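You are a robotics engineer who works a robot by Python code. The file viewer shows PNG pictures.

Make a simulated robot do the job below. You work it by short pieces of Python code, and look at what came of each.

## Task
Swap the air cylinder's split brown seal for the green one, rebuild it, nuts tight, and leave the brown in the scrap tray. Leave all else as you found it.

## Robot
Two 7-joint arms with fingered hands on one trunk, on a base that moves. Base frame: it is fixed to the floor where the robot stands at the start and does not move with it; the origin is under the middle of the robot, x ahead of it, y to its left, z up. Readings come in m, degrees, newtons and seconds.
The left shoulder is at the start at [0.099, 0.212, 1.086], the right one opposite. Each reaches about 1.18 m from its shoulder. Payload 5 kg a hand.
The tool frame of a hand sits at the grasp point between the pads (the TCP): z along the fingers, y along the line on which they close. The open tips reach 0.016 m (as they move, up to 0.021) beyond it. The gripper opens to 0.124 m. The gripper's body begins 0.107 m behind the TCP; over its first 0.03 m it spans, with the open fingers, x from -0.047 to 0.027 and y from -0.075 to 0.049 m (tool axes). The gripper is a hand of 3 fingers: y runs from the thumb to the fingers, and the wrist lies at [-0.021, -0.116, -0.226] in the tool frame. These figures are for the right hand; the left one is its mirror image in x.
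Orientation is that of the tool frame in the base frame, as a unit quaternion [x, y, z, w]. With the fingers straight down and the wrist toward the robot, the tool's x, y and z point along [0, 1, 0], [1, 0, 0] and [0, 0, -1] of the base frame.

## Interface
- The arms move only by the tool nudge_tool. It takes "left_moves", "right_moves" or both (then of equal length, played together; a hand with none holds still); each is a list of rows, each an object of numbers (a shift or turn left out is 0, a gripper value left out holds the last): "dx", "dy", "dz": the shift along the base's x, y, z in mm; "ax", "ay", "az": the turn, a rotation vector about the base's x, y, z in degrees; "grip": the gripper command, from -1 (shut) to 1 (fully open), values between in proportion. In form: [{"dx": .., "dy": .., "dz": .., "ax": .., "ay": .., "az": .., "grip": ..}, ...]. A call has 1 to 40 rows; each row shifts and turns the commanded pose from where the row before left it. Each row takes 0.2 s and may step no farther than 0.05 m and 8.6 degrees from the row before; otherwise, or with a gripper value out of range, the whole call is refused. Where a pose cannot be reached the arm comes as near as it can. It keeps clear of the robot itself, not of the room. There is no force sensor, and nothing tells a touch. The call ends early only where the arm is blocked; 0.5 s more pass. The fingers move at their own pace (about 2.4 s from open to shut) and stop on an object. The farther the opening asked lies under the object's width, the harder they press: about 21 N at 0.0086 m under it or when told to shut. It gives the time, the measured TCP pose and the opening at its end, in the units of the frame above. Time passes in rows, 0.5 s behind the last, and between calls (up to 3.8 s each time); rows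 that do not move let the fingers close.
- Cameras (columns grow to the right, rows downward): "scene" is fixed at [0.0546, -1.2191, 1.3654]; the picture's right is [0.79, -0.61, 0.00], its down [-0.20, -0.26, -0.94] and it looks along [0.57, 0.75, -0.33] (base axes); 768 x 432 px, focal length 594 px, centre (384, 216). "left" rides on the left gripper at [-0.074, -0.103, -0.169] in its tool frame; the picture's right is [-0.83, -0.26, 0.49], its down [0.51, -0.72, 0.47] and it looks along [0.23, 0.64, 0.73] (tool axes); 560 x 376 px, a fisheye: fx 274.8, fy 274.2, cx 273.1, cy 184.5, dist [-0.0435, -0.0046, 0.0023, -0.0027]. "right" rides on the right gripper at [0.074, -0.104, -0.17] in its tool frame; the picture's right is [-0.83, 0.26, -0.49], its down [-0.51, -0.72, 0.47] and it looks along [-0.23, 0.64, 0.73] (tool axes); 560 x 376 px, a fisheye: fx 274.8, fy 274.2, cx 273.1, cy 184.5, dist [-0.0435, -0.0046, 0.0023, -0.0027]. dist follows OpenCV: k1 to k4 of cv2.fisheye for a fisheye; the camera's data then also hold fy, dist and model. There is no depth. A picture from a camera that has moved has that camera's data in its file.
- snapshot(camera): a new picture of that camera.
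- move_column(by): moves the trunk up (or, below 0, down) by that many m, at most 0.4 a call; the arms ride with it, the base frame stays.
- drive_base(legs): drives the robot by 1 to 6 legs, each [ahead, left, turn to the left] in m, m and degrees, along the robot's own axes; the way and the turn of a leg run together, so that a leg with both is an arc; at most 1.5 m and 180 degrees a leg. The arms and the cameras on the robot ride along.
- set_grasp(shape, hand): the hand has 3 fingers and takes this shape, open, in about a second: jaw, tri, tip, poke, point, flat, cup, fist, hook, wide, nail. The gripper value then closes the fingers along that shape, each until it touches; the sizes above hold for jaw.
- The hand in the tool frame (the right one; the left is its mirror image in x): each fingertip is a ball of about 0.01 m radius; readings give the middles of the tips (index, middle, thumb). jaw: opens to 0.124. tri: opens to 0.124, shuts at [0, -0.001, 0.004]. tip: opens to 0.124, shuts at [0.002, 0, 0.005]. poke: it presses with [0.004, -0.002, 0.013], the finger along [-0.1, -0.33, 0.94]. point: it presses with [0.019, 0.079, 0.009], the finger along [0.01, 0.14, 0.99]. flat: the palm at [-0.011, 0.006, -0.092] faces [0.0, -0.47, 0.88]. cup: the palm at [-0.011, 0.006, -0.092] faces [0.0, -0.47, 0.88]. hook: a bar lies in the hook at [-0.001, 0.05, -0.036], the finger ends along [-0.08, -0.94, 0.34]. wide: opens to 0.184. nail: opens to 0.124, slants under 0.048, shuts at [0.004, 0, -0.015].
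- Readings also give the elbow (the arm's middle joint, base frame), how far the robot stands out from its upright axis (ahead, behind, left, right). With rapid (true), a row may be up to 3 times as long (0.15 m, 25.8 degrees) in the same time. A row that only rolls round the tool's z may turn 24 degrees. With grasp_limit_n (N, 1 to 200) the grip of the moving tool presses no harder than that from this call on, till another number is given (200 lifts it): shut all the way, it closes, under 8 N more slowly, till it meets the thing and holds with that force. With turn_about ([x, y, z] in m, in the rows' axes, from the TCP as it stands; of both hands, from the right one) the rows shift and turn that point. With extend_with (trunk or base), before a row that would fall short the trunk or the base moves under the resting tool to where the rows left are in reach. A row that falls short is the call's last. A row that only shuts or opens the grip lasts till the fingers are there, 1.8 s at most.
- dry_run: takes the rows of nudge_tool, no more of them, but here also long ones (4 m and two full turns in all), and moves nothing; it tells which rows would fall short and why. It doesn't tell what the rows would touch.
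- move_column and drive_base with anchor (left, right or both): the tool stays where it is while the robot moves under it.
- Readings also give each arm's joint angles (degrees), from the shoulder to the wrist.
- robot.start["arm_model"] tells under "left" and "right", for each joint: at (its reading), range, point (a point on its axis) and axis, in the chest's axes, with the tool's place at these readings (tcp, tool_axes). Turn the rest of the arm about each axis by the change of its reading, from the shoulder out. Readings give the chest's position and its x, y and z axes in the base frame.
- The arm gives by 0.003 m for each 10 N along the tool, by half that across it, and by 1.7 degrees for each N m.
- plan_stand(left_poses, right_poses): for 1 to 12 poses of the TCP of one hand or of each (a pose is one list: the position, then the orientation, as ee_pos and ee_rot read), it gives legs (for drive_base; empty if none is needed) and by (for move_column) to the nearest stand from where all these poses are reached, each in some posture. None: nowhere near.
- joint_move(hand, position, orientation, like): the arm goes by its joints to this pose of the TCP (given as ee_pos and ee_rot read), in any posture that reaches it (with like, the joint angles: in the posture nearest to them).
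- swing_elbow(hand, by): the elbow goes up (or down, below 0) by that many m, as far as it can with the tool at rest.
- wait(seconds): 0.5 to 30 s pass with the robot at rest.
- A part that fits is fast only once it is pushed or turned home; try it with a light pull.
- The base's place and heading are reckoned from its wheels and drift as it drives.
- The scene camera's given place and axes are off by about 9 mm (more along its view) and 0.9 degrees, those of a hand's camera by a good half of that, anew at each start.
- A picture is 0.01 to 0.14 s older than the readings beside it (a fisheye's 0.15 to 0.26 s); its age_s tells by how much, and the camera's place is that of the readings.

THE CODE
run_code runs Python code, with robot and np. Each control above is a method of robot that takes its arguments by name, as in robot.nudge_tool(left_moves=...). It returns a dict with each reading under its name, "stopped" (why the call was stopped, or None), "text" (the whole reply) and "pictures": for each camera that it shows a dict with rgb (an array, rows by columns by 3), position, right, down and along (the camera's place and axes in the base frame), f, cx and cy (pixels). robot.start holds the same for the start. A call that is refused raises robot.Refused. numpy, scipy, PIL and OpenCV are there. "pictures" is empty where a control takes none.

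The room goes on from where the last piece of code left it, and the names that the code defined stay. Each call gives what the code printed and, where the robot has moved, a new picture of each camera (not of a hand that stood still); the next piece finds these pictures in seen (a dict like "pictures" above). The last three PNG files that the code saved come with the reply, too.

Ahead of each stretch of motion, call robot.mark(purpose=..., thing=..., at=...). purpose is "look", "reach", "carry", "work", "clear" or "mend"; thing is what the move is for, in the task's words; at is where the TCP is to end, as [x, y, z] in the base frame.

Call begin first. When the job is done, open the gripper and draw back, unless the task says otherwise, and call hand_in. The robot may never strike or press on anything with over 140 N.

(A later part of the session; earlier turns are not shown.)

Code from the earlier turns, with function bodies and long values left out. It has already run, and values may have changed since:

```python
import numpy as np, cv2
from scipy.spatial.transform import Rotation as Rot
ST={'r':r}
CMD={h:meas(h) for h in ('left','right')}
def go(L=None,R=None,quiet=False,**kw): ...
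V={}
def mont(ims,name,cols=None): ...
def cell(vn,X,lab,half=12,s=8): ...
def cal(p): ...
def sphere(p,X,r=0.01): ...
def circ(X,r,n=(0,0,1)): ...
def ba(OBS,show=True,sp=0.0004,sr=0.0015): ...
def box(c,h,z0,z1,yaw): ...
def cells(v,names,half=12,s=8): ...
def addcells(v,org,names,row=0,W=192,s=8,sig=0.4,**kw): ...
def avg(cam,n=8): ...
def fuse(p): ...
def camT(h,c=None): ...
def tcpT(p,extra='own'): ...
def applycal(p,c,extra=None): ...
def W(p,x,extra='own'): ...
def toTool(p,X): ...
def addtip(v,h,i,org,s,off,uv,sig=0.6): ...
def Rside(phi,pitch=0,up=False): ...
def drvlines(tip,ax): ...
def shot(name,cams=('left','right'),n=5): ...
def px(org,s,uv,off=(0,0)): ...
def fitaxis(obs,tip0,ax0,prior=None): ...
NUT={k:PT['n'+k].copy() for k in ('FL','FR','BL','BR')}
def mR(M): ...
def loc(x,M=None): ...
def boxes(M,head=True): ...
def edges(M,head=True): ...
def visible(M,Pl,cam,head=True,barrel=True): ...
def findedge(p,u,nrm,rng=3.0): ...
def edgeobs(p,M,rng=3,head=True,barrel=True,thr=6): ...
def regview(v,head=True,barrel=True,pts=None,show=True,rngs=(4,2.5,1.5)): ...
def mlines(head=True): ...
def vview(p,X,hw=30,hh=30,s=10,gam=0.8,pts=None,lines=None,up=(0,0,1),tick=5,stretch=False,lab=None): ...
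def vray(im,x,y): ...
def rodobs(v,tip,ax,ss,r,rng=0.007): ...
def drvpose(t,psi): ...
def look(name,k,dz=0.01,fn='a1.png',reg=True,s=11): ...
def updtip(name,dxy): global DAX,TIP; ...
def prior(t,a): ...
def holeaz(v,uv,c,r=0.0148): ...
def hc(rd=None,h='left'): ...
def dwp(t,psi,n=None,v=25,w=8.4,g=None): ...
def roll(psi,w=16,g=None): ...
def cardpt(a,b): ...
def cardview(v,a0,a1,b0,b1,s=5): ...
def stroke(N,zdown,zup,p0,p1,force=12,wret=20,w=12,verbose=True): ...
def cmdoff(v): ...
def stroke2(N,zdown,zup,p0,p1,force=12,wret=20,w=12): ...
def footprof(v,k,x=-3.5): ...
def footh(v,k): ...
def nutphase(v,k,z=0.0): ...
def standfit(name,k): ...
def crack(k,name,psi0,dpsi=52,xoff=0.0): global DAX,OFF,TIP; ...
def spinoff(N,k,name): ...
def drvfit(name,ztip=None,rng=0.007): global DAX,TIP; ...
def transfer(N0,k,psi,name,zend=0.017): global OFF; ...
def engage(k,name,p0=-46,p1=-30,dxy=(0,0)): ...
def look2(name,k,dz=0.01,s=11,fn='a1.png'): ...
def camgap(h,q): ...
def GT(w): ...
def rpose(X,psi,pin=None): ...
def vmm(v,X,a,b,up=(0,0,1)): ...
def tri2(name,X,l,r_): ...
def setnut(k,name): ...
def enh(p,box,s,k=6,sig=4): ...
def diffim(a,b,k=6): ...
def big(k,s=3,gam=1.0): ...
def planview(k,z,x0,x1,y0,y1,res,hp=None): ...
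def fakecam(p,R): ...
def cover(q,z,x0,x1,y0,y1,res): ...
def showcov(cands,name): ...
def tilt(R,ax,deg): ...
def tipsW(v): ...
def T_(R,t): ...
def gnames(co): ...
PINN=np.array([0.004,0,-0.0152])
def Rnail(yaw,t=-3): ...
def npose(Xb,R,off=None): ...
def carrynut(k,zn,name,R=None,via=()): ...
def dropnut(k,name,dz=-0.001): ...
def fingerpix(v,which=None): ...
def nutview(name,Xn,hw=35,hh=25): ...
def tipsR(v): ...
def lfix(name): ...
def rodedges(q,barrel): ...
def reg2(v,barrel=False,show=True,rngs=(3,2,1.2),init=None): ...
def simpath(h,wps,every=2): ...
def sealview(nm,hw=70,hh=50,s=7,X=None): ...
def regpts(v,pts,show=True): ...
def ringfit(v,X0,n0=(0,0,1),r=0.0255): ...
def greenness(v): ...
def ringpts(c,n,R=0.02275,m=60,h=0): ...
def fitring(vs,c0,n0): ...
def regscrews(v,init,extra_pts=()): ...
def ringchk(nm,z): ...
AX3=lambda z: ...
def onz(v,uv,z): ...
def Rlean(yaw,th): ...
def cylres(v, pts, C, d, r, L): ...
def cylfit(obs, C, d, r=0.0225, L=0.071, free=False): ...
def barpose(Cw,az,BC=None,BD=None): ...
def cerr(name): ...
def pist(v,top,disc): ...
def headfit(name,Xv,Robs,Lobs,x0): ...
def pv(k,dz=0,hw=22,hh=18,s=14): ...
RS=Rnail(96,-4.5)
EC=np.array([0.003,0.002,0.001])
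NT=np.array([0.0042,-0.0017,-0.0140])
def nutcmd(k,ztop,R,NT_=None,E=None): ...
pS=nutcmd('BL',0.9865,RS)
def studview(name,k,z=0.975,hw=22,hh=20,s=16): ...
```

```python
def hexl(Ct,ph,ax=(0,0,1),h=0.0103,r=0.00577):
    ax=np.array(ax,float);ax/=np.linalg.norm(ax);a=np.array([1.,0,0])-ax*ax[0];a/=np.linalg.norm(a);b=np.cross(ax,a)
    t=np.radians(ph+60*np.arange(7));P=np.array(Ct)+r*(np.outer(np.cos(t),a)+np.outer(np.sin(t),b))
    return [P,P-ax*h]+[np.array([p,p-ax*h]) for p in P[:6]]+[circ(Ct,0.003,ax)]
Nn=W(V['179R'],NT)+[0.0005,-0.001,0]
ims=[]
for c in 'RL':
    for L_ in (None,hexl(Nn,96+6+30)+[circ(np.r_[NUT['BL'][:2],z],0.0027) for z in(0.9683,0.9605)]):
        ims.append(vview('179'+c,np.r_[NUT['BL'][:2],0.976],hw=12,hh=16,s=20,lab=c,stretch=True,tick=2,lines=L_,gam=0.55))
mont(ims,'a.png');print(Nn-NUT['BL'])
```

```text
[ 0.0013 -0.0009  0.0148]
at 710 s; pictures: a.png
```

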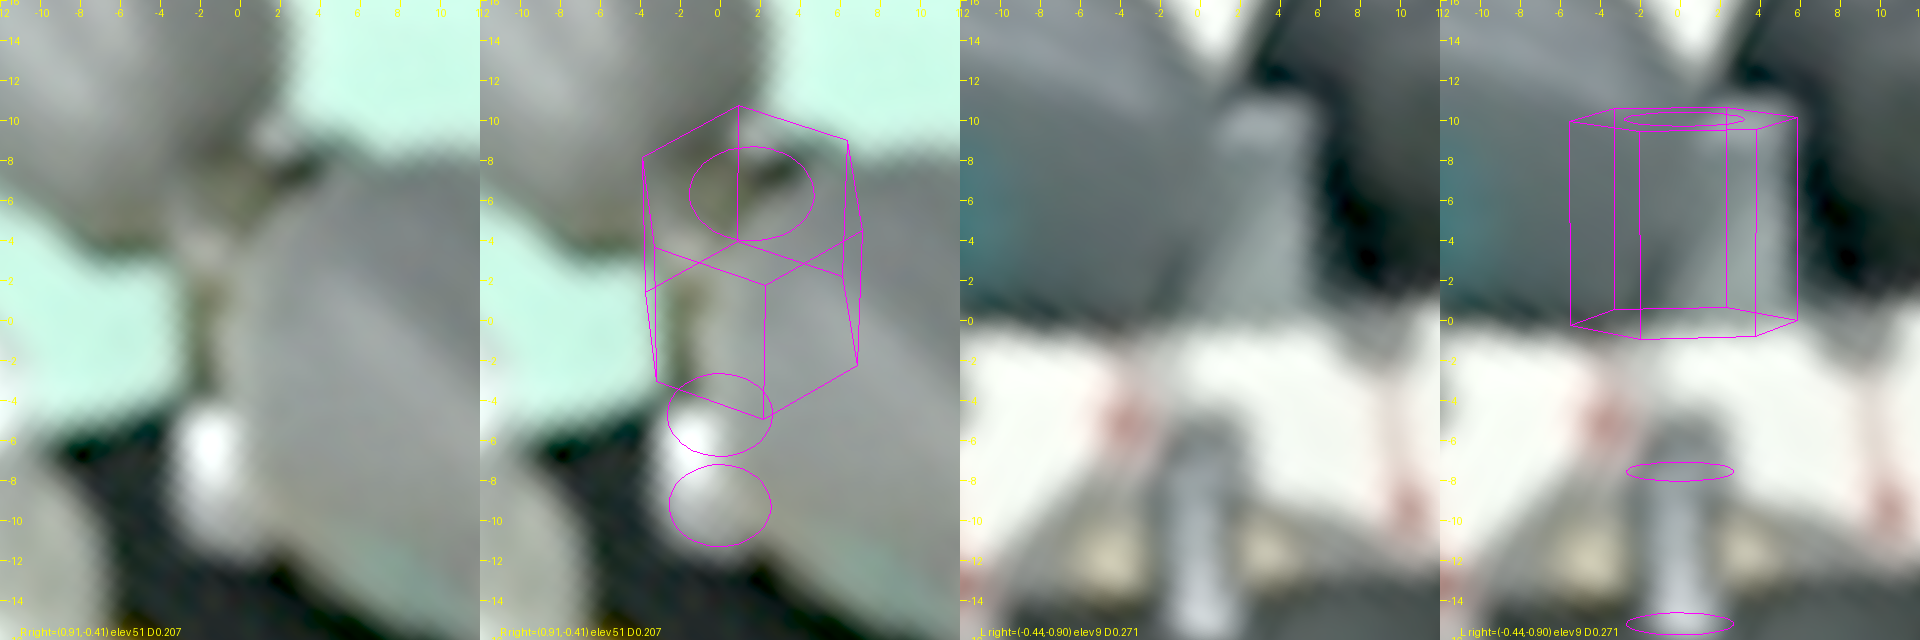

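```python
NT=toTool(V['179R'],Nn+[0,0,0.0003]);print(NT)
go(R=[dict(d=[-0.0016,0.0011,-0.002],n=1),dict(d=[0,0,-0.0032],n=1),dict(n=2)])
def stud2(name,k,ph,init=None,z=0.973,ax=(0,0,1)):
    shot(name,('right','left'),n=6)
    regview(name+'L');V[name+'R']['extra']=(np.r_[-0.0005,0.003,0,0,0,0] if init is None else V[init+'R']['extra'].copy());regview(name+'R')
    Nn=W(V[name+'R'],NT);print('nut top - stud xy',np.round((Nn[:2]-NUT[k][:2])*1000,1),'z',round(Nn[2],4),'cerr',cerr(name))
    ims=[]
    for c in 'RL':
        for L_ in (None,hexl(Nn,ph,ax)+[circ(np.r_[NUT[k][:2],z_],0.0027) for z_ in(0.9683,0.9605)]):
            ims.append(vview(name+c,np.r_[NUT[k][:2],z],hw=12,hh=16,s=20,lab=c,stretch=True,tick=2,lines=L_,gam=0.55))
    mont(ims,'a.png');return Nn
Nn=stud2('180','BL',132,'179')
```

```text
[ 0.0038 -0.0027 -0.0144]
t 710.4 stopped: None chest [0.1739, -0.3743, 1.3356]
left [ 0.7533 -0.2377  1.0263] err mm [0.6 0.  1.3] deg [ 0.01 -0.05  0.08] w 0.0215 q [90.3, 57.4, -119.9, 133.8, -51.2, -81.3, 114.5]
right [ 0.7751 -0.3901  0.9673] err mm [ 3.9 -1.   0.8] deg [-0.16  0.33 -0.02] w 0.005 q [78.6, 40.1, -69.5, 101.3, 97.5, -64.1, -45.1]
180L n 93 med|r| 0.21 E [-0.8  1.4  0.8] [-0.04  0.07 -0.05]
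180R n 88 med|r| 0.23 E [-0.9  2.5 -0.5] [-0.1   0.12  0.01]
nut top - stud xy [-0.5  0.7] z 0.9811 cerr [0.0035 0.0026 0.0004]
at 710 s; pictures: scene, right, a.png
```

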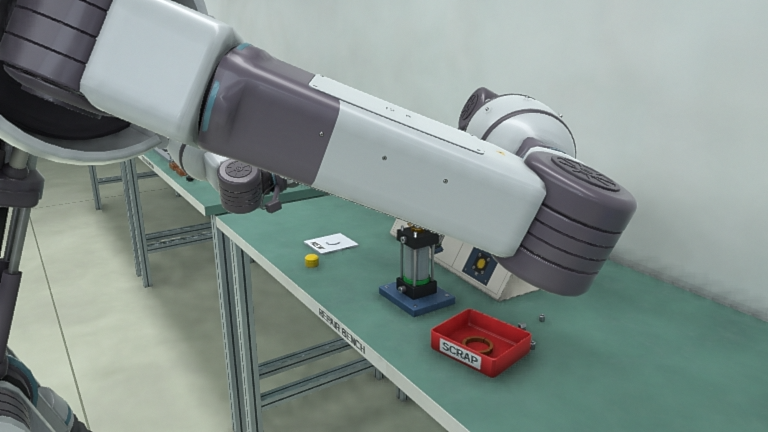

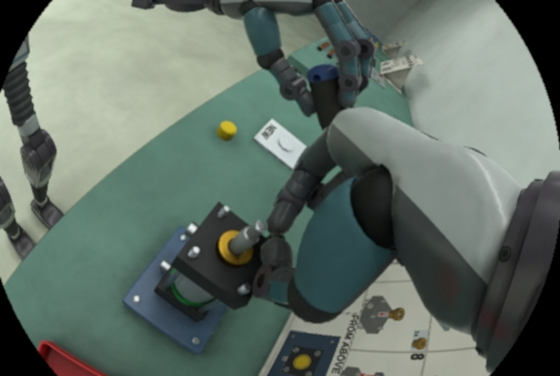

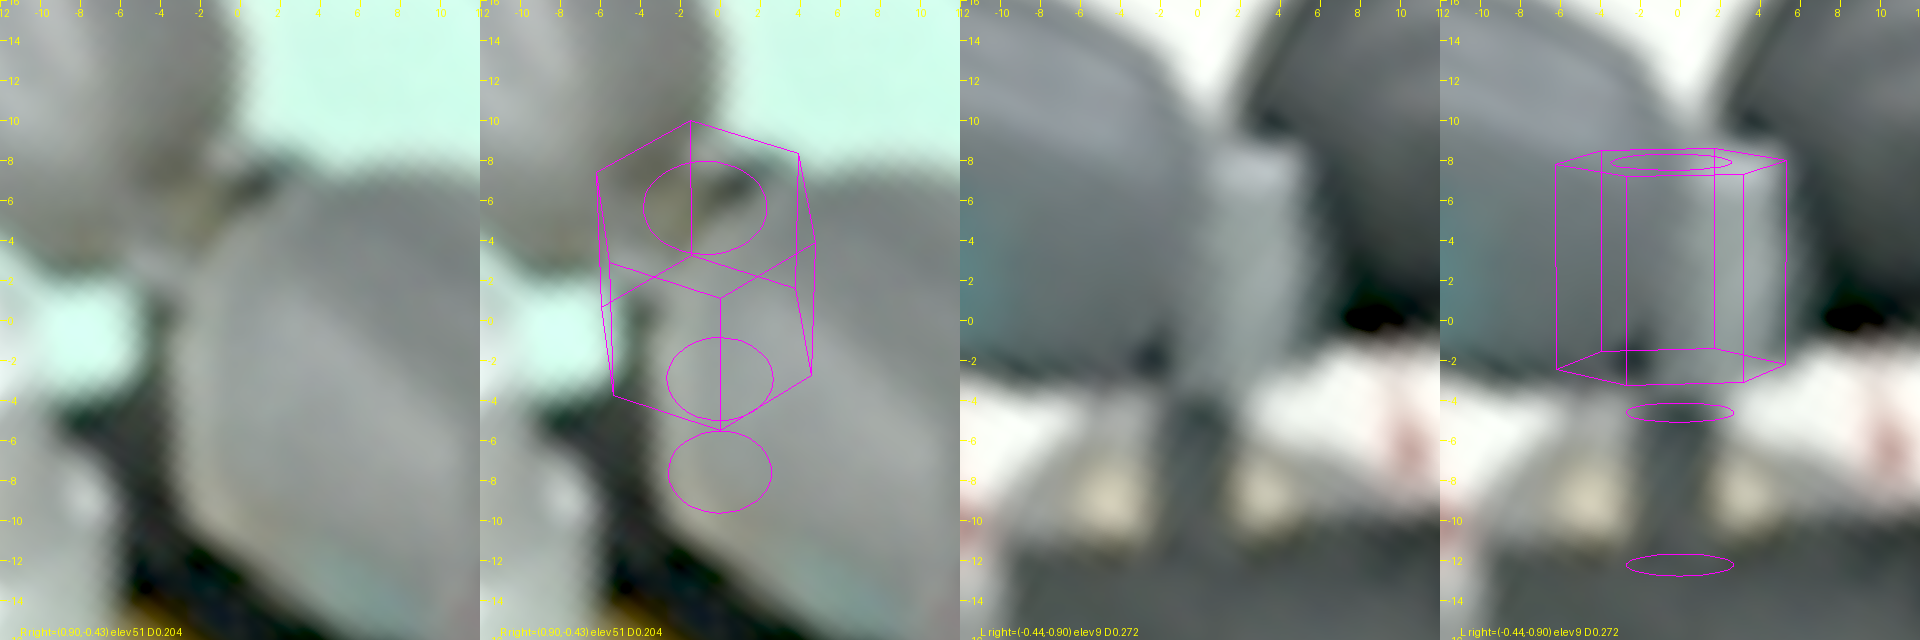

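```python
go(R=[dict(d=[0.0001,-0.0002,-0.0058],n=3),dict(n=2)])
Nn=stud2('181','BL',132,'180',z=0.971)
```

```text
t 711.5 stopped: None chest [0.1735, -0.3744, 1.3356]
left [ 0.7529 -0.2377  1.0262] err mm [0.2 0.  1.2] deg [ 0.01 -0.05  0.08] w 0.0215 q [90.3, 57.4, -119.9, 133.8, -51.2, -81.3, 114.5]
right [ 0.7735 -0.3915  0.9625] err mm [ 2.2 -2.2  1.8] deg [-0.16  0.33 -0.02] w 0.0053 q [78.2, 40.1, -69.6, 101.2, 97.3, -63.9, -45.4]
181L n 96 med|r| 0.23 E [-0.5  1.4  0.9] [-0.05  0.07 -0.04]
181R n 86 med|r| 0.22 E [0.5 3.  0.2] [-0.08  0.15  0.02]
nut top - stud xy [-0.  -0.9] z 0.9772 cerr [0.0039 0.0011 0.0024]
at 712 s; pictures: scene, right, a.png
```

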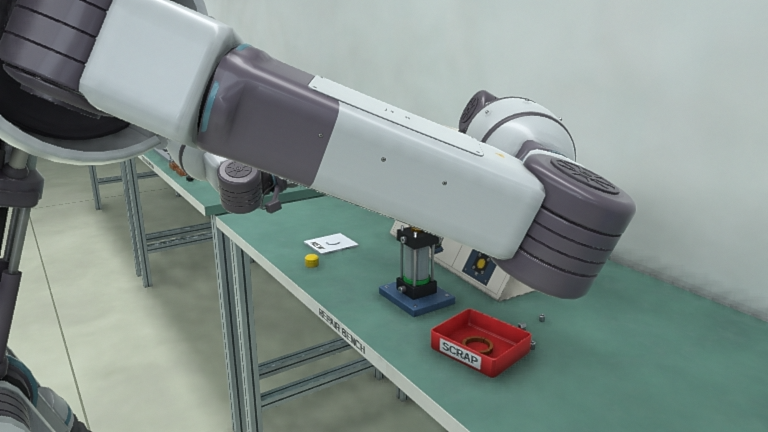

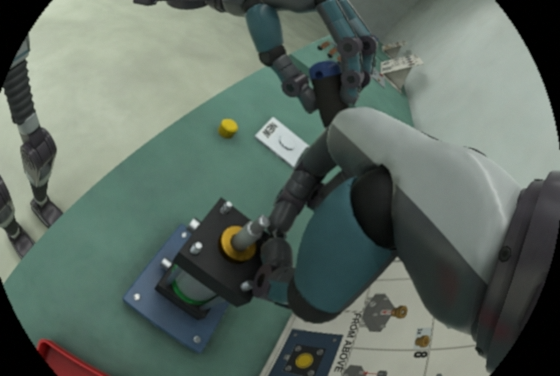

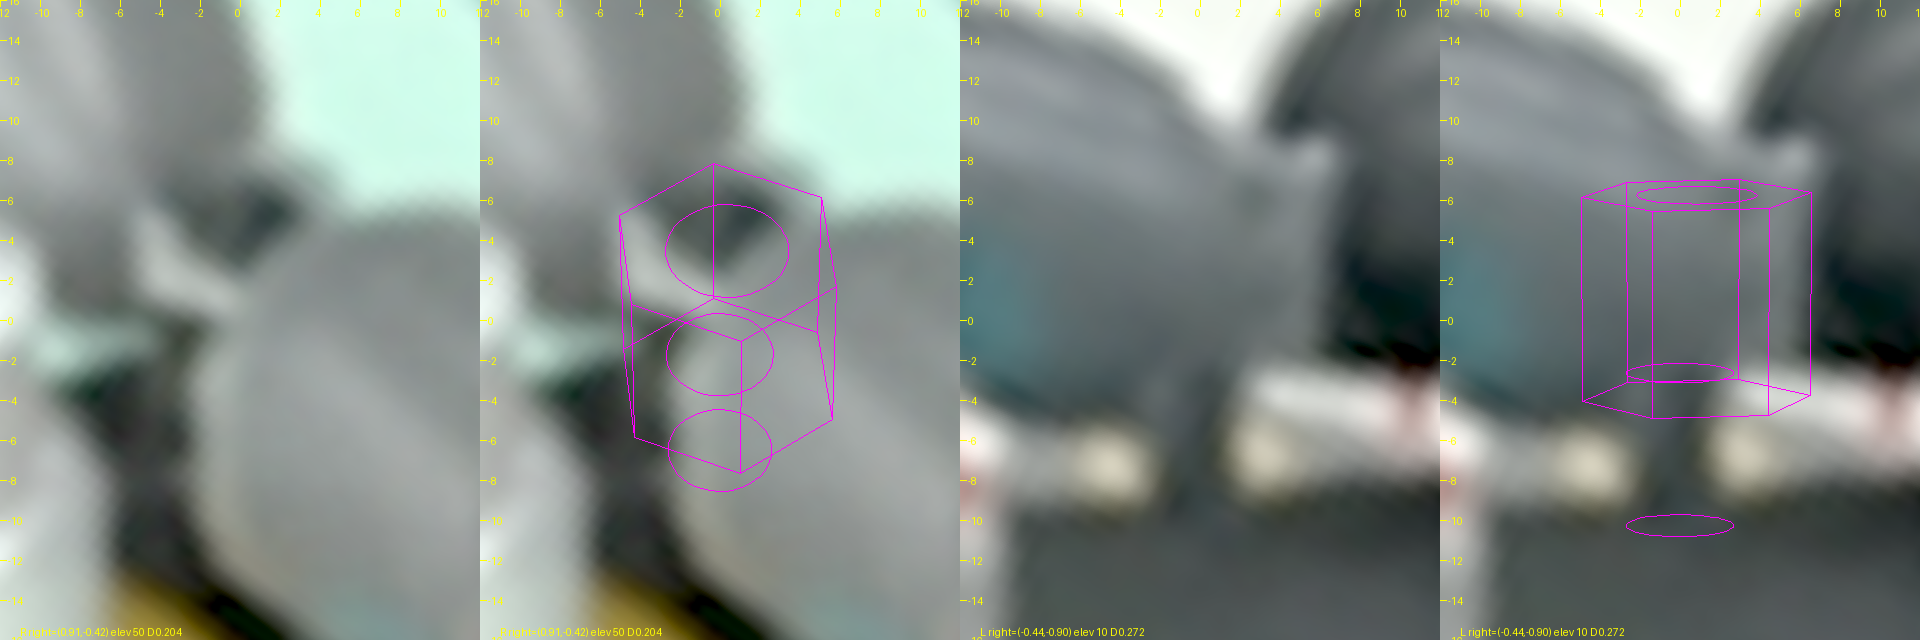

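```python
go(R=[dict(d=[0,0.0014,0.0005],n=2),dict(n=2)])
Nn=stud2('182','BL',132,'181',z=0.971)
```

```text
t 712.7 stopped: None chest [0.1737, -0.3743, 1.3356]
left [ 0.7531 -0.2377  1.0264] err mm [0.4 0.  1.4] deg [ 0.01 -0.05  0.08] w 0.0215 q [90.3, 57.4, -119.9, 133.8, -51.2, -81.3, 114.5]
right [ 0.7743 -0.3902  0.9613] err mm [ 3.  -2.3  0.1] deg [-0.16  0.33 -0.02] w 0.0052 q [78.2, 40.0, -69.6, 101.3, 97.2, -63.9, -45.3]
182L n 90 med|r| 0.21 E [-0.4  1.3  0.9] [-0.05  0.05 -0.04]
182R n 82 med|r| 0.18 E [-0.5  3.6 -0.2] [-0.05  0.21 -0.02]
nut top - stud xy [-1.2  0.6] z 0.9759 cerr [0.0027 0.0012 0.0006]
at 713 s; pictures: scene, a.png
```

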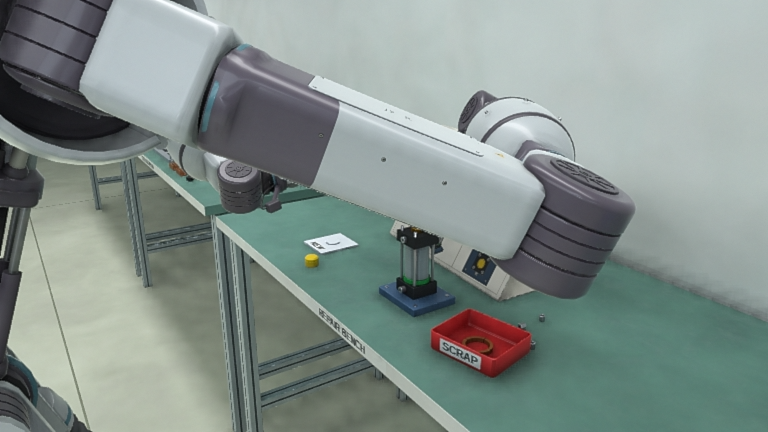

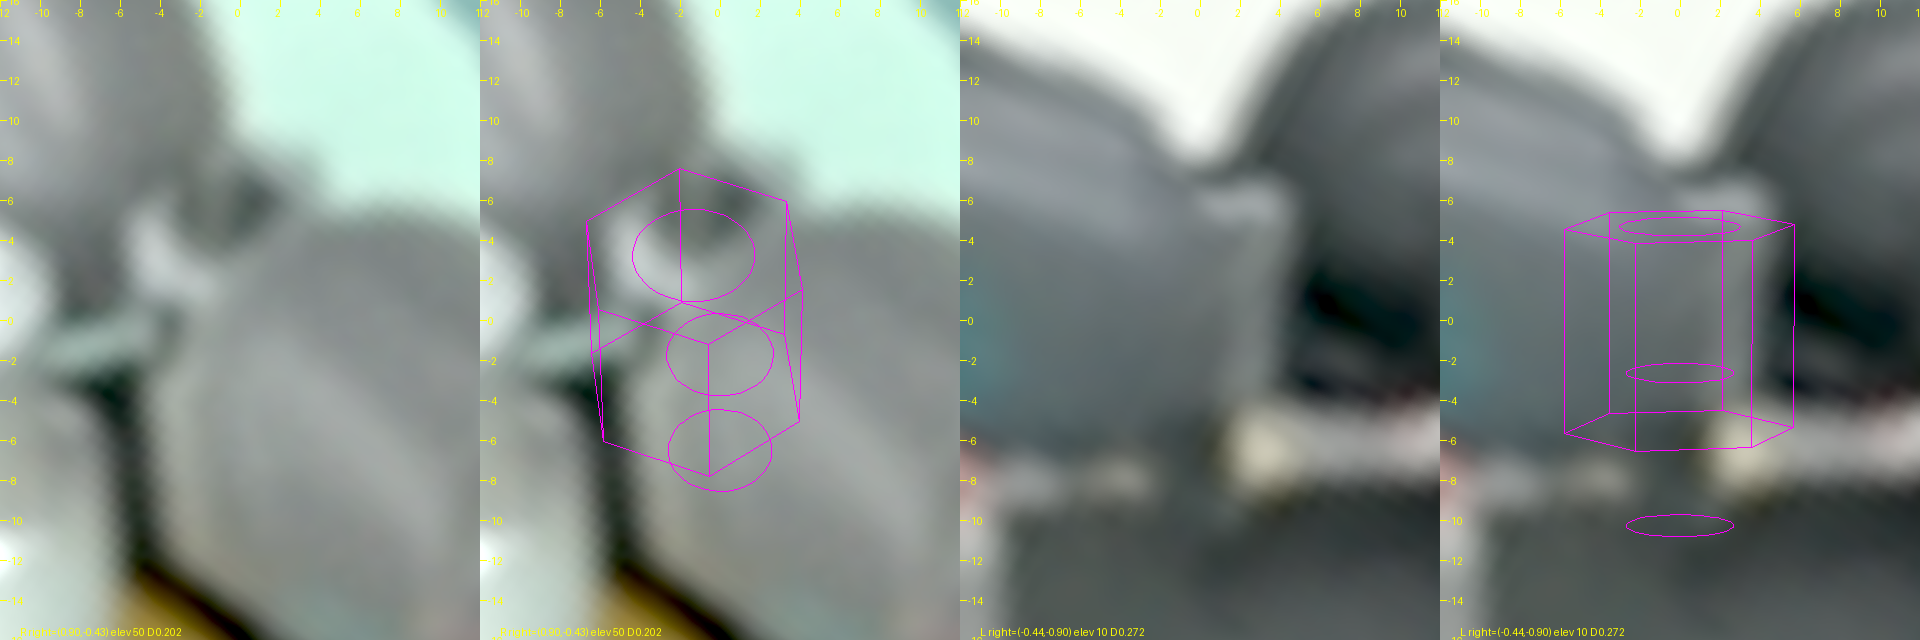

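```python
def turnabout(Pw,deg,dz=0,n=2):
    p,R=CMD['right'];Rz=Rot.from_euler('z',deg,degrees=True);Pc=p+R.apply(Pw)
    return dict(p=Pc+Rz.apply(p-Pc)+[0,0,dz],R=Rz*R,n=n)
robot.mark(purpose='work',thing='first nut, start it on the thread',at=CMD['right'][0].tolist())
go(R=[dict(d=[0.0003,-0.0003,-0.002],n=1)],quiet=True)
go(R=[turnabout(NT,-11,-0.0005,3),dict(n=1)],quiet=True)
go(R=[dict(n=1,g=GT(0.022))])
Nn=stud2('183','BL',121,'182',z=0.971)
```

```text
t 716.2 stopped: None chest [0.1737, -0.3738, 1.3354]
left [ 0.7525 -0.2373  1.0256] err mm [-0.2  0.4  0.6] deg [-0.02 -0.01 -0.04] w 0.0215 q [90.3, 57.4, -119.8, 133.8, -51.2, -81.3, 114.4]
right [ 0.7738 -0.3904  0.9631] err mm [ 1.5 -1.4  4.4] deg [-0.24  0.31  0.19] w 0.0276 q [78.3, 42.2, -70.8, 105.2, 90.2, -58.1, -31.9]
183L n 97 med|r| 0.24 E [-0.3  1.6  1.2] [-0.03  0.06 -0.01]
183R n 83 med|r| 0.27 E [ 0.9  3.3 -0.8] [ 0.02  0.04 -0.03]
nut top - stud xy [-0.2  2.2] z 0.9766 cerr [0.0034 0.0031 0.0037]
at 716 s; pictures: scene, right, a.png
```

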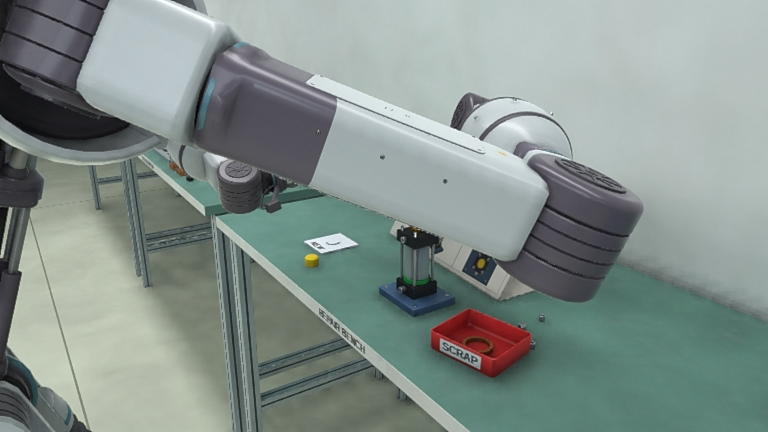

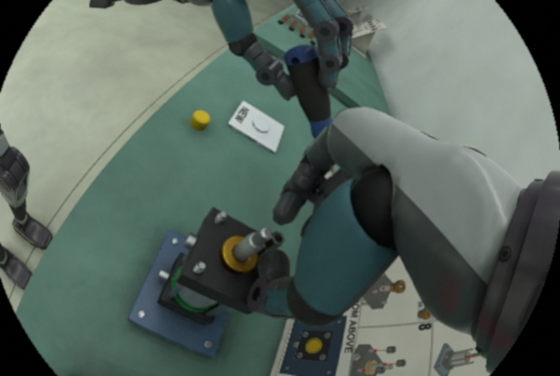

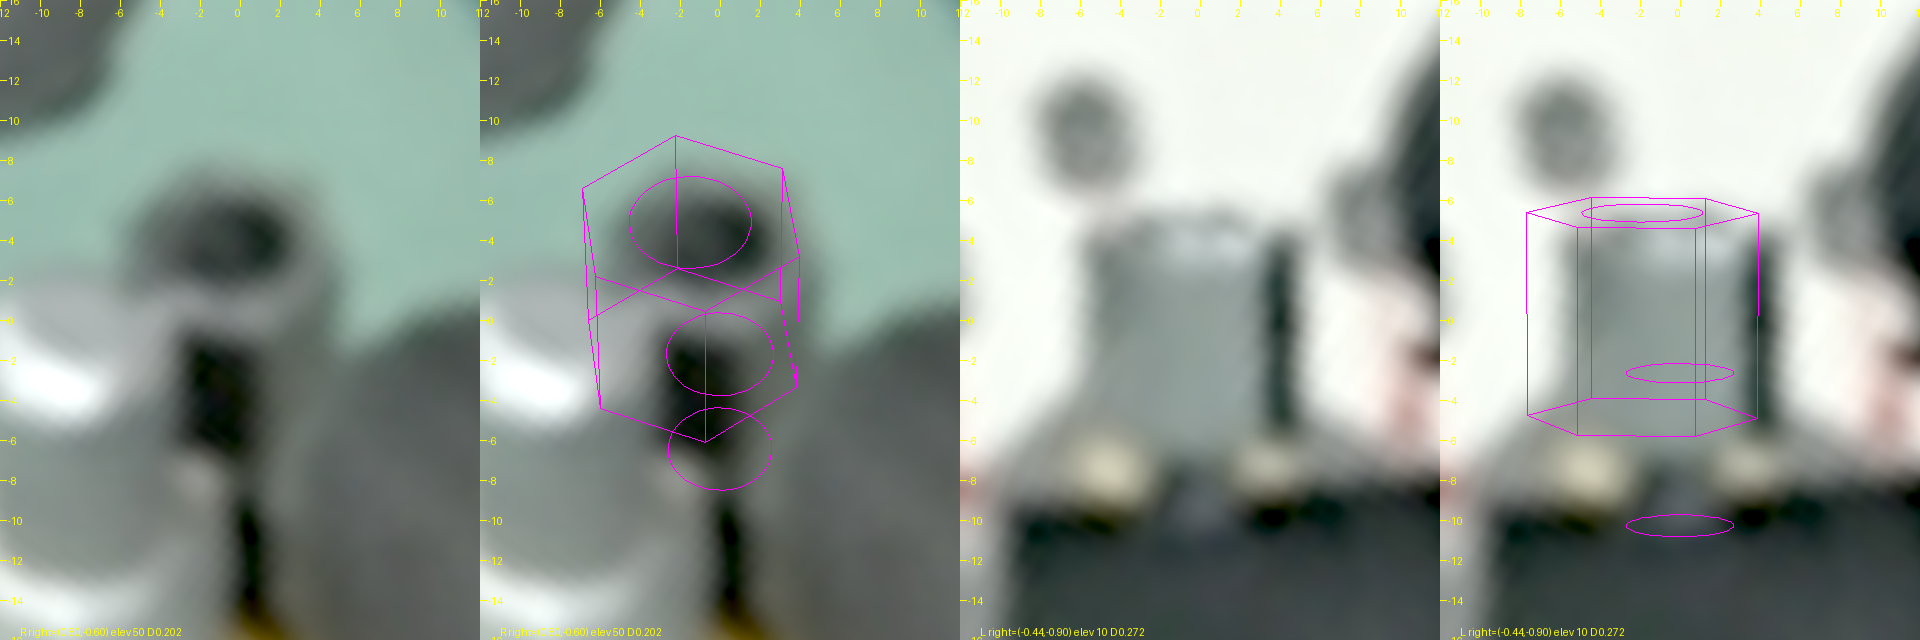

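```python
robot.mark(purpose='clear',thing='first nut',at=(CMD['right'][0]+[0,0,0.05]).tolist())
go(R=[dict(d=[0,0,0.016],n=2),dict(d=[0.006,-0.005,0.035],n=2)],quiet=True)
RA=Rnail(76,-4.5);PB_=np.array([0.872,-0.619,0.8305]);pA=npose(PB_,RA,np.array([0.002,-0.0017+0.0012,0.001]))
robot.mark(purpose='reach',thing='second nut',at=pA.tolist())
go(R=[dict(p=[0.82,-0.54,0.99],R=RA,v=45),dict(p=pA+[-0.006,0.004,0.05],v=35,g=GT(0.022)),dict(p=pA+[0,0,0.011],n=3),dict(n=2)])
shot('184',('right',),n=6)
ims=[pv('184R',-0.011)]
for X in [[0.821,-0.611,0.824],[0.784,-0.669,0.826]]: ims.append(vview('184R',X,hw=22,hh=18,s=14,lab=str(X),stretch=True,tick=2))
mont(ims,'a.png');print(W(V['184R'],PINN))
```

```text
t 720.8 stopped: None chest [0.1739, -0.3743, 1.3358]
left [ 0.7529 -0.2378  1.0257] err mm [ 0.2 -0.1  0.7] deg [ 0.01 -0.05  0.08] w 0.0225 q [90.3, 57.4, -119.9, 133.8, -51.2, -81.3, 114.5]
right [ 0.8777 -0.6201  0.825 ] err mm [ 3.5 -1.8 -0.3] deg [ 0.04  0.32 -0.12] w 0.0246 q [68.8, 48.9, -65.6, 79.8, 104.1, -56.0, -63.0]
[ 0.8739 -0.621   0.8406]
at 721 s; pictures: scene, right, a.png
```

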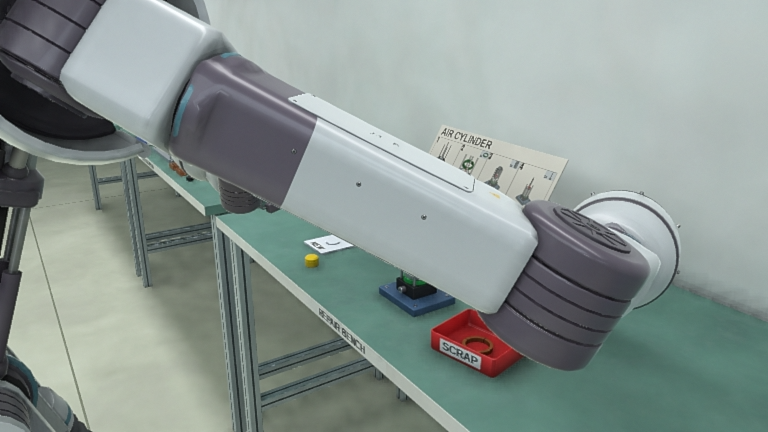

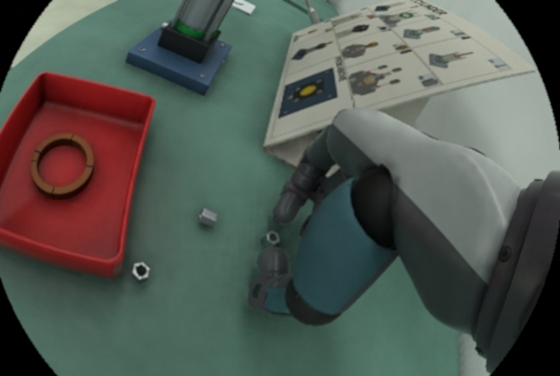

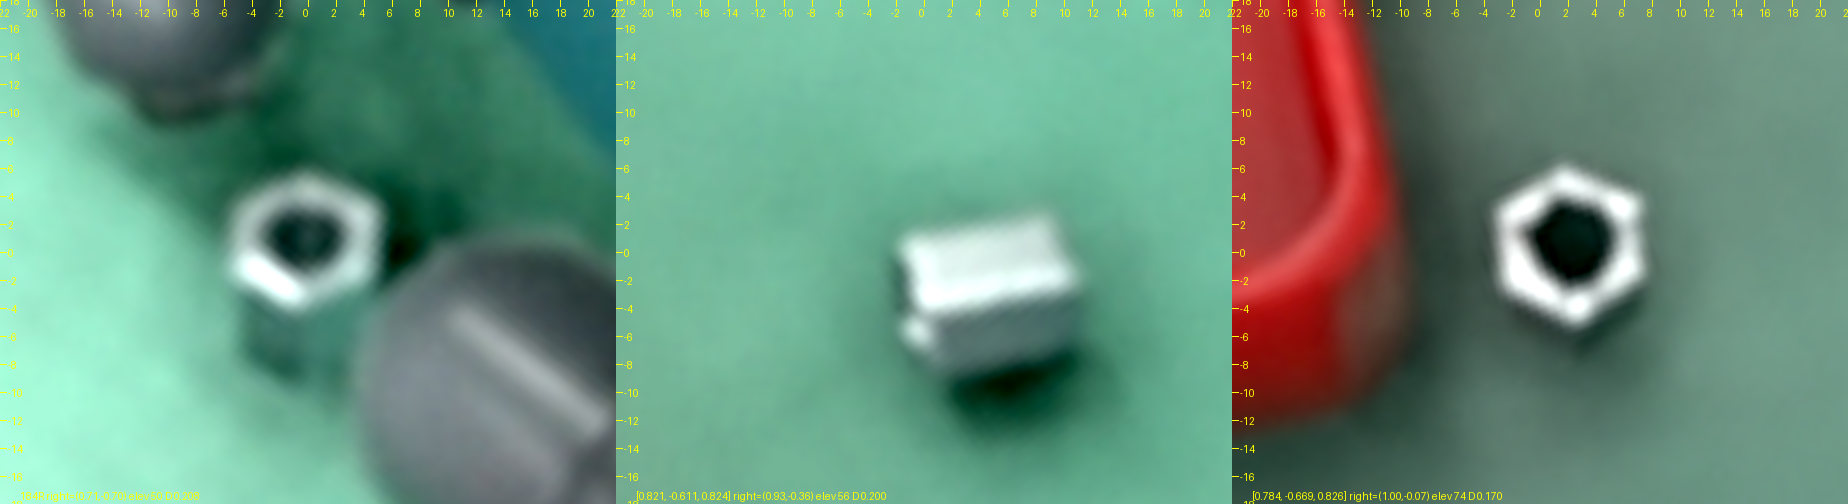

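```python
w=turnabout(PINN,-11,-0.003,2);w['p']=w['p']+[-0.0004,0.0003,0]
go(R=[w,dict(d=[0,0,-0.0072],n=2),dict(n=2)])
shot('185',('right',),n=5)
mont([pv('185R'),pv('177R')],'a.png')
```

```text
t 722.1 stopped: None chest [0.1734, -0.3743, 1.3358]
left [ 0.7525 -0.2378  1.0259] err mm [-0.2 -0.1  0.9] deg [ 0.01 -0.05  0.08] w 0.0225 q [90.3, 57.4, -119.9, 133.8, -51.2, -81.3, 114.5]
right [ 0.8758 -0.621   0.8163] err mm [ 2.1 -2.2  1.2] deg [ 0.34  0.11 -0.2 ] w 0.0246 q [66.9, 51.1, -66.2, 84.0, 98.4, -47.4, -50.2]
at 722 s; pictures: scene, right, a.png
```

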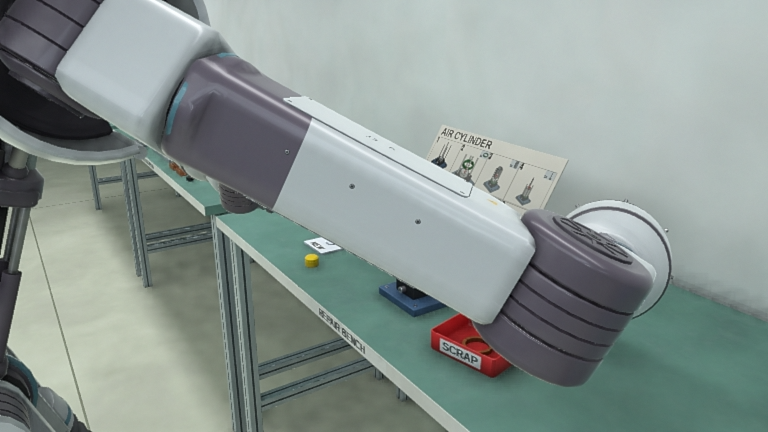

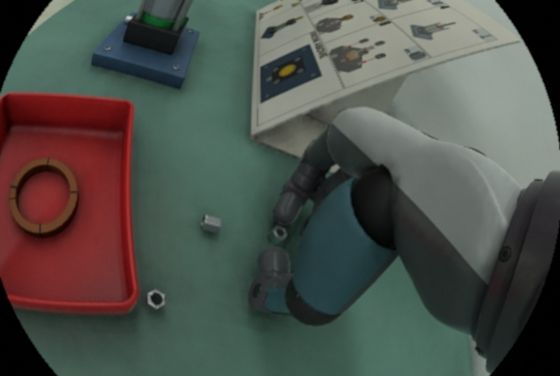

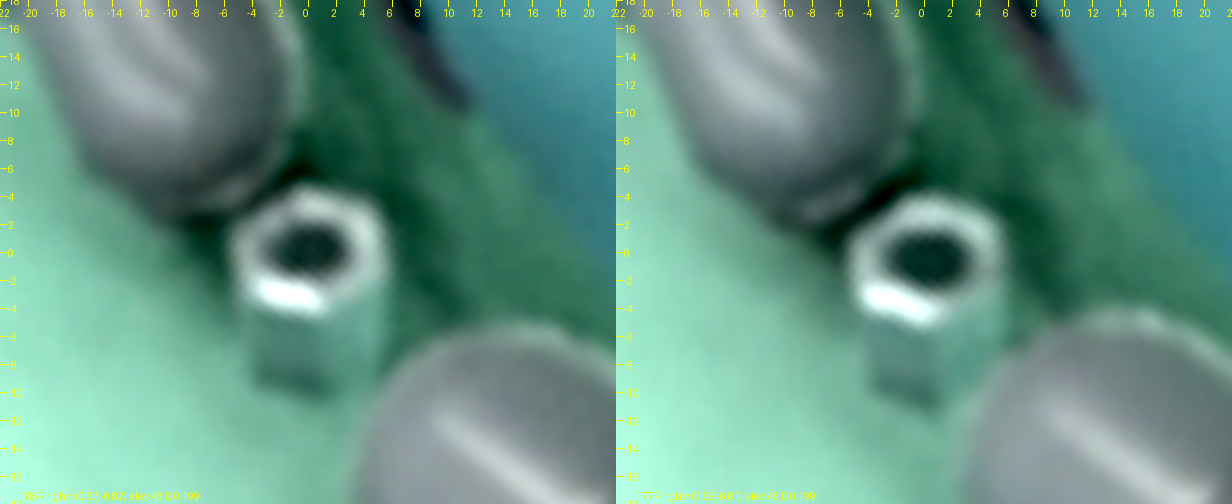

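```python
go(R=[dict(n=1,g=-1),dict(n=1)],grasp_limit_n=5,quiet=True)
robot.mark(purpose='carry',thing='second nut, to the back right stud',at=[0.77,-0.435,0.961])
go(R=[dict(d=[0,0,0.024],n=3)])
print(ST['r']['right_fingertips']);ft=np.array(ST['r']['right_fingertips'])
if 0.023<ft[0,1]-ft[2,1]<0.029:
    NT=np.array([0.0038,-0.0025,-0.0144]);EC=np.array([0.0035,0.002,0.0005])
    RS=Rnail(56,-4.5);pS=nutcmd('BR',0.9845,RS)
    go(R=[dict(p=[0.855,-0.60,0.90],v=30),dict(p=[0.80,-0.50,0.99],R=RS,v=32),dict(p=pS+[0.002,-0.004,0.028],v=25),dict(p=pS+[0,0,0.004],n=2),dict(p=pS,n=2),dict(n=2)])
    Nn=stud2('186','BR',56+36,z=0.975)
    mont([pv('186R'),pv('178R')],'b.png')
```

```text
t 725.0 stopped: None chest [0.1734, -0.3732, 1.336]
left [ 0.7527 -0.2378  1.0255] err mm [-0.  -0.1  0.5] deg [ 0.01 -0.05  0.08] w 0.0225 q [90.2, 57.3, -119.9, 133.7, -51.2, -81.3, 114.6]
right [ 0.8772 -0.6215  0.8394] err mm [ 3.5 -2.7  0.3] deg [ 0.36  0.22 -0.08] w 0.0046 q [68.7, 52.1, -66.9, 85.5, 98.7, -48.1, -48.6]
[[0.0066, 0.0098, -0.0135], [-0.0129, -0.0043, -0.0682], [0.0018, -0.0158, -0.0173]]
t 728.8 stopped: None chest [0.1737, -0.3731, 1.3355]
left [ 0.7527 -0.2377  1.0258] err mm [-0.   0.   0.8] deg [ 0.01 -0.05  0.08] w 0.0225 q [90.3, 57.4, -119.9, 133.8, -51.2, -81.3, 114.5]
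right [ 0.7738 -0.4373  0.972 ] err mm [ 3.3 -2.8  2.2] deg [0.35 0.18 0.26] w 0.0041 q [75.9, 50.5, -70.4, 116.6, 66.2, -52.4, 7.0]
186L n 101 med|r| 0.28 E [-0.6  1.4  1.3] [-0.05  0.09 -0.03]
186R n 100 med|r| 0.21 E [ 1.1  2.9 -0.2] [0.02 0.1  0.01]
nut top - stud xy [ 0.8 -1.2] z 0.9856 cerr [0.0042 0.0009 0.0015]
at 729 s; pictures: scene, right, a.png, b.png
```

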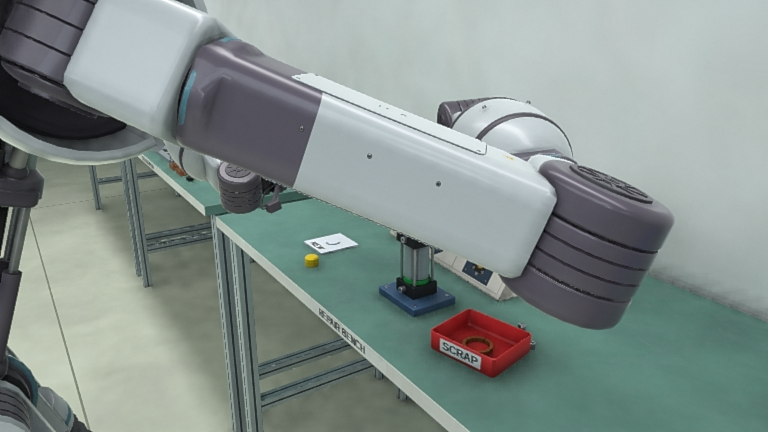

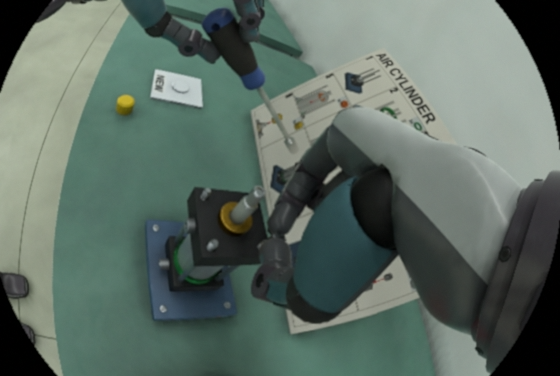

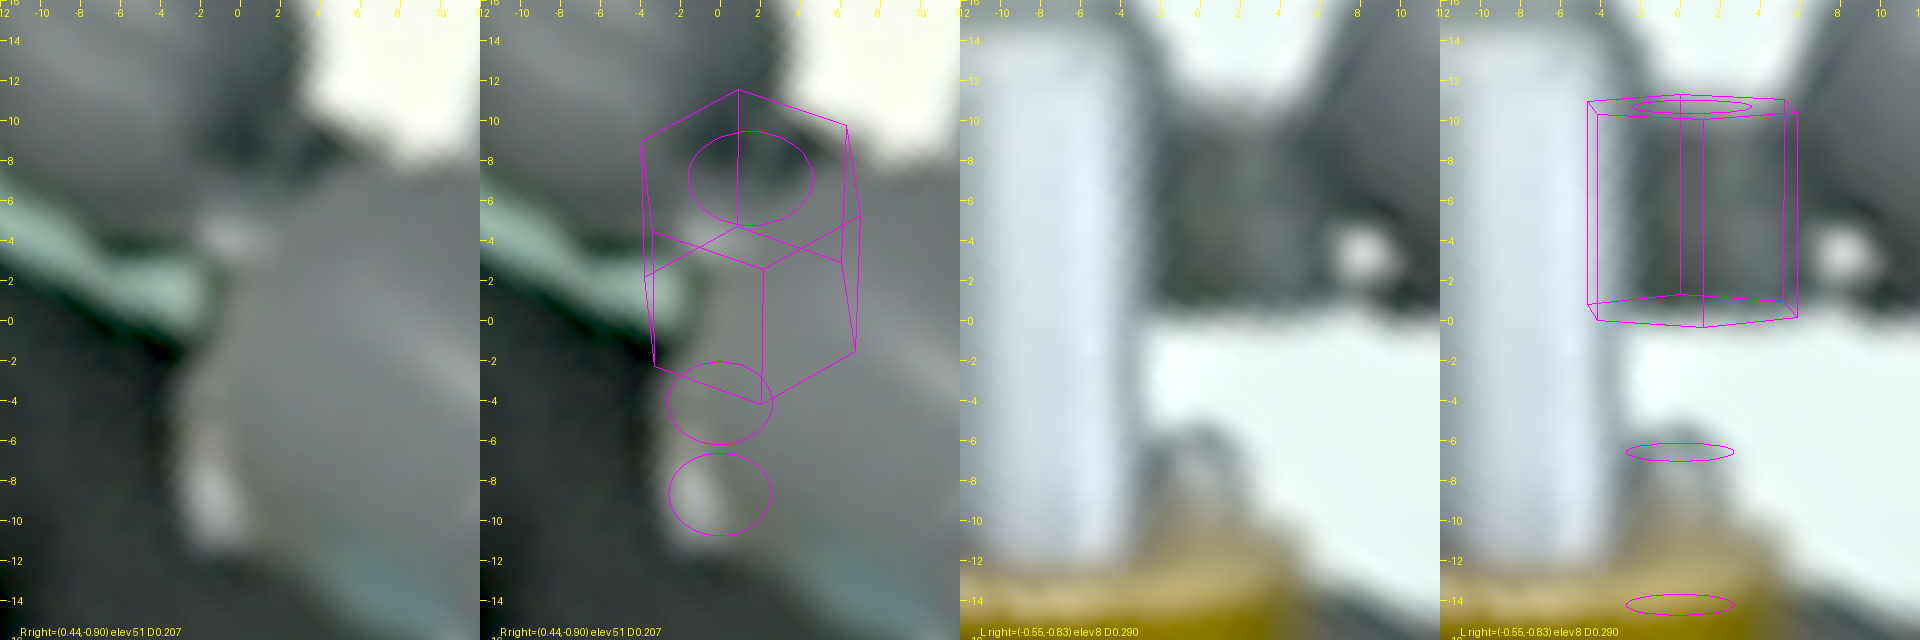

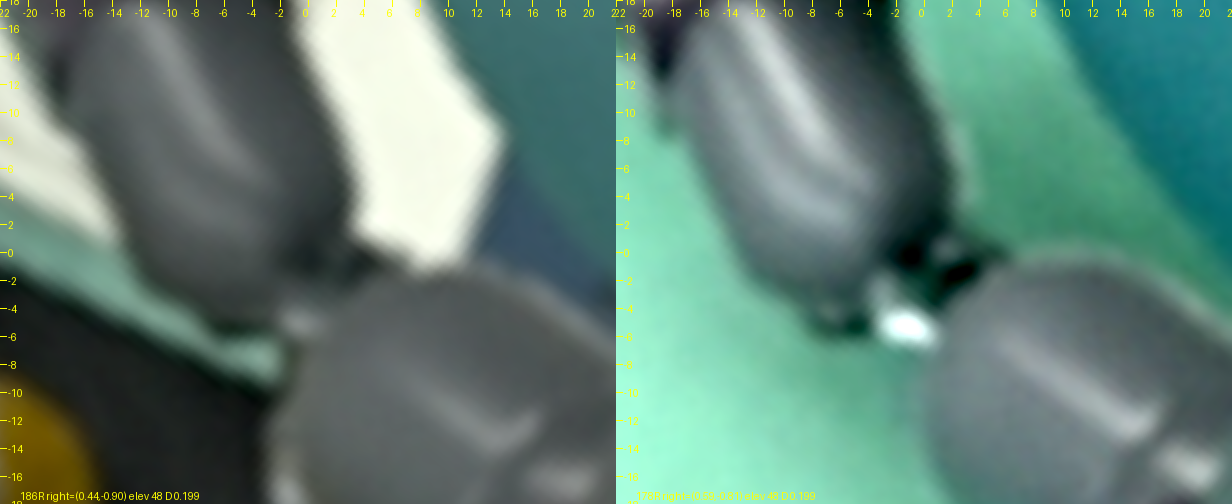

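```python
NT=toTool(V['186R'],np.r_[NUT['BR'][:2]+[0.0008,-0.0027],0.9856]);print(NT)
go(R=[dict(d=[-0.001,0.003,-0.002],n=1),dict(d=[0,0,-0.003],n=1),dict(n=2)])
Nn=stud2('187','BR',56+36,'186',z=0.973)
```

```text
[ 0.003  -0.0037 -0.0145]
t 729.8 stopped: None chest [0.1737, -0.3732, 1.3355]
left [ 0.7528 -0.2378  1.0259] err mm [ 0.1 -0.1  0.9] deg [ 0.01 -0.05  0.08] w 0.0225 q [90.3, 57.4, -119.9, 133.8, -51.2, -81.3, 114.5]
right [ 0.7708 -0.434   0.965 ] err mm [ 1.3 -2.5  0.2] deg [0.35 0.18 0.26] w 0.0043 q [75.4, 50.2, -70.6, 116.6, 65.3, -52.2, 7.4]
187L n 96 med|r| 0.21 E [-0.5  1.4  1.1] [-0.05  0.08 -0.04]
187R n 97 med|r| 0.21 E [ 0.9  3.3 -0.1] [ 0.01  0.12 -0.01]
nut top - stud xy [-1.   0.6] z 0.9798 cerr [0.0034 0.0012 0.0008]
at 730 s; pictures: scene, right, a.png
```

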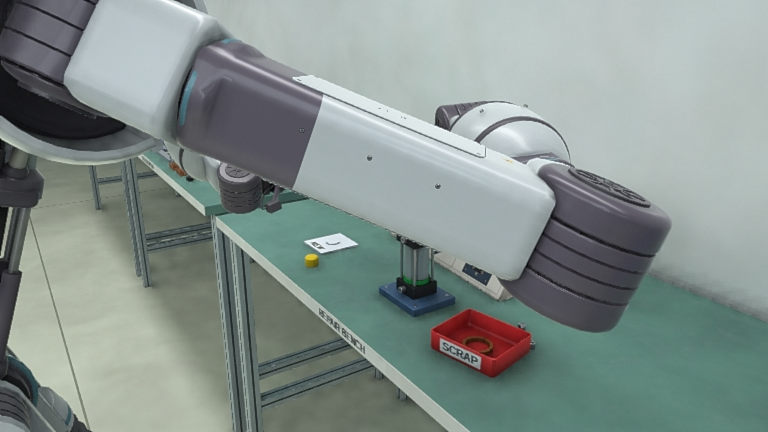

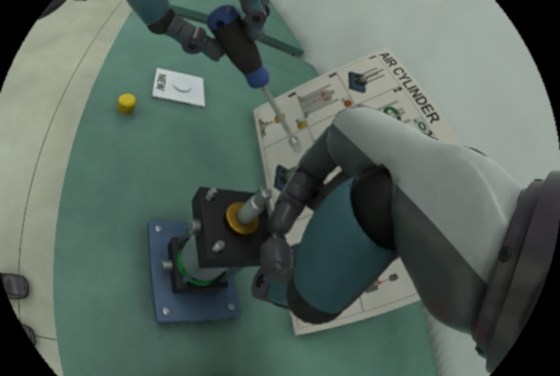

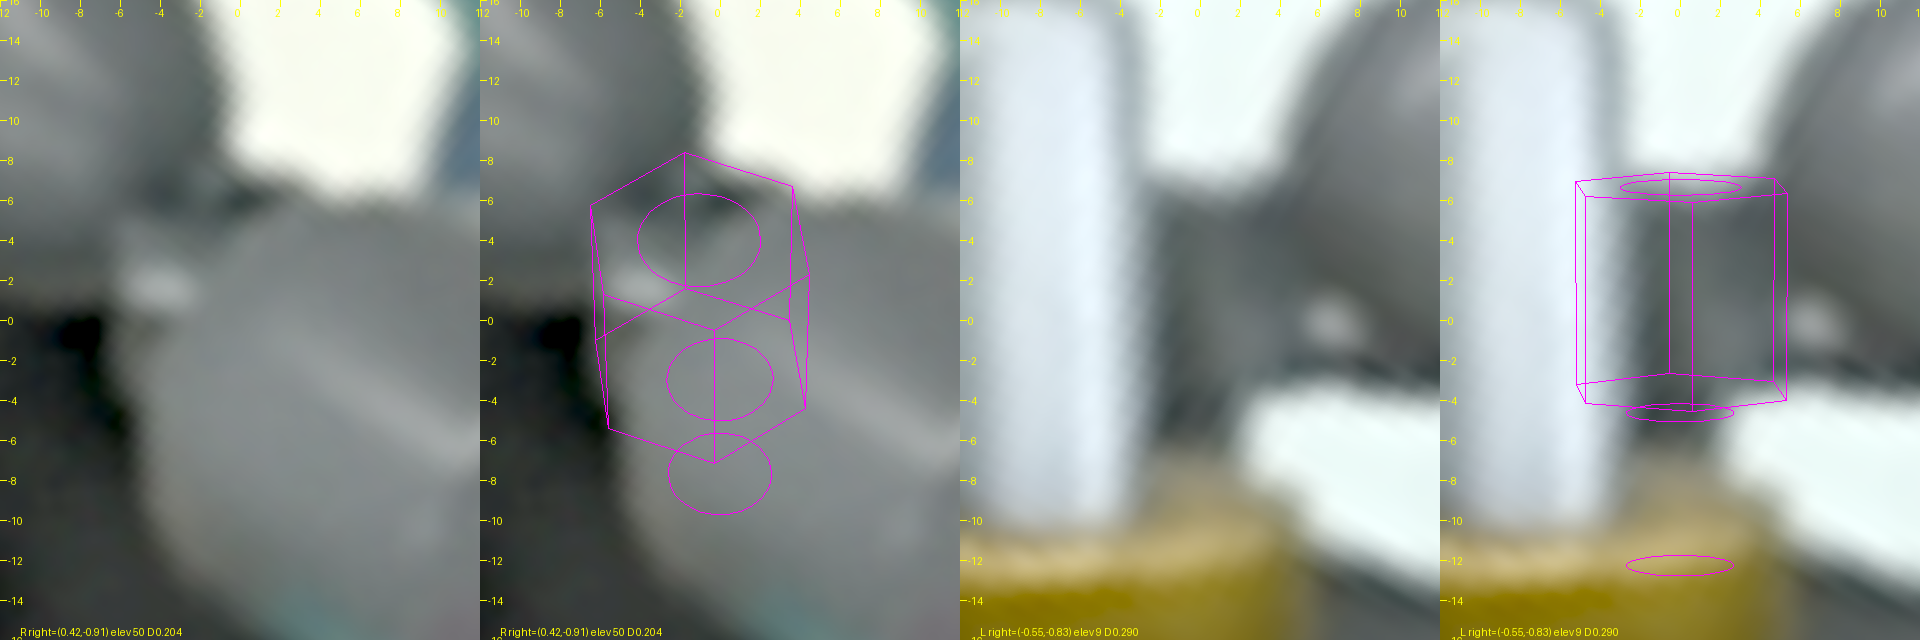

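```python
go(R=[dict(d=[0.0004,0.0001,-0.0036],n=2),dict(n=2)])
Nn=stud2('188','BR',56+36,'187',z=0.971)
```

```text
t 730.7 stopped: None chest [0.1738, -0.3732, 1.3355]
left [ 0.7528 -0.2378  1.0258] err mm [ 0.1 -0.1  0.8] deg [ 0.01 -0.05  0.08] w 0.0225 q [90.3, 57.4, -119.9, 133.8, -51.2, -81.3, 114.5]
right [ 0.7736 -0.4337  0.9615] err mm [ 3.7 -2.3  0.3] deg [0.38 0.29 0.16] w 0.0044 q [75.2, 50.1, -70.7, 116.3, 65.2, -51.9, 7.2]
188L n 95 med|r| 0.22 E [-0.6  1.6  0.9] [-0.06  0.07 -0.05]
188R n 96 med|r| 0.24 E [ 0.5  3.5 -0.2] [-0.03  0.08  0.01]
nut top - stud xy [0.4 0.7] z 0.9767 cerr [0.0044 0.0012 0.0012]
at 731 s; pictures: scene, right, a.png
```

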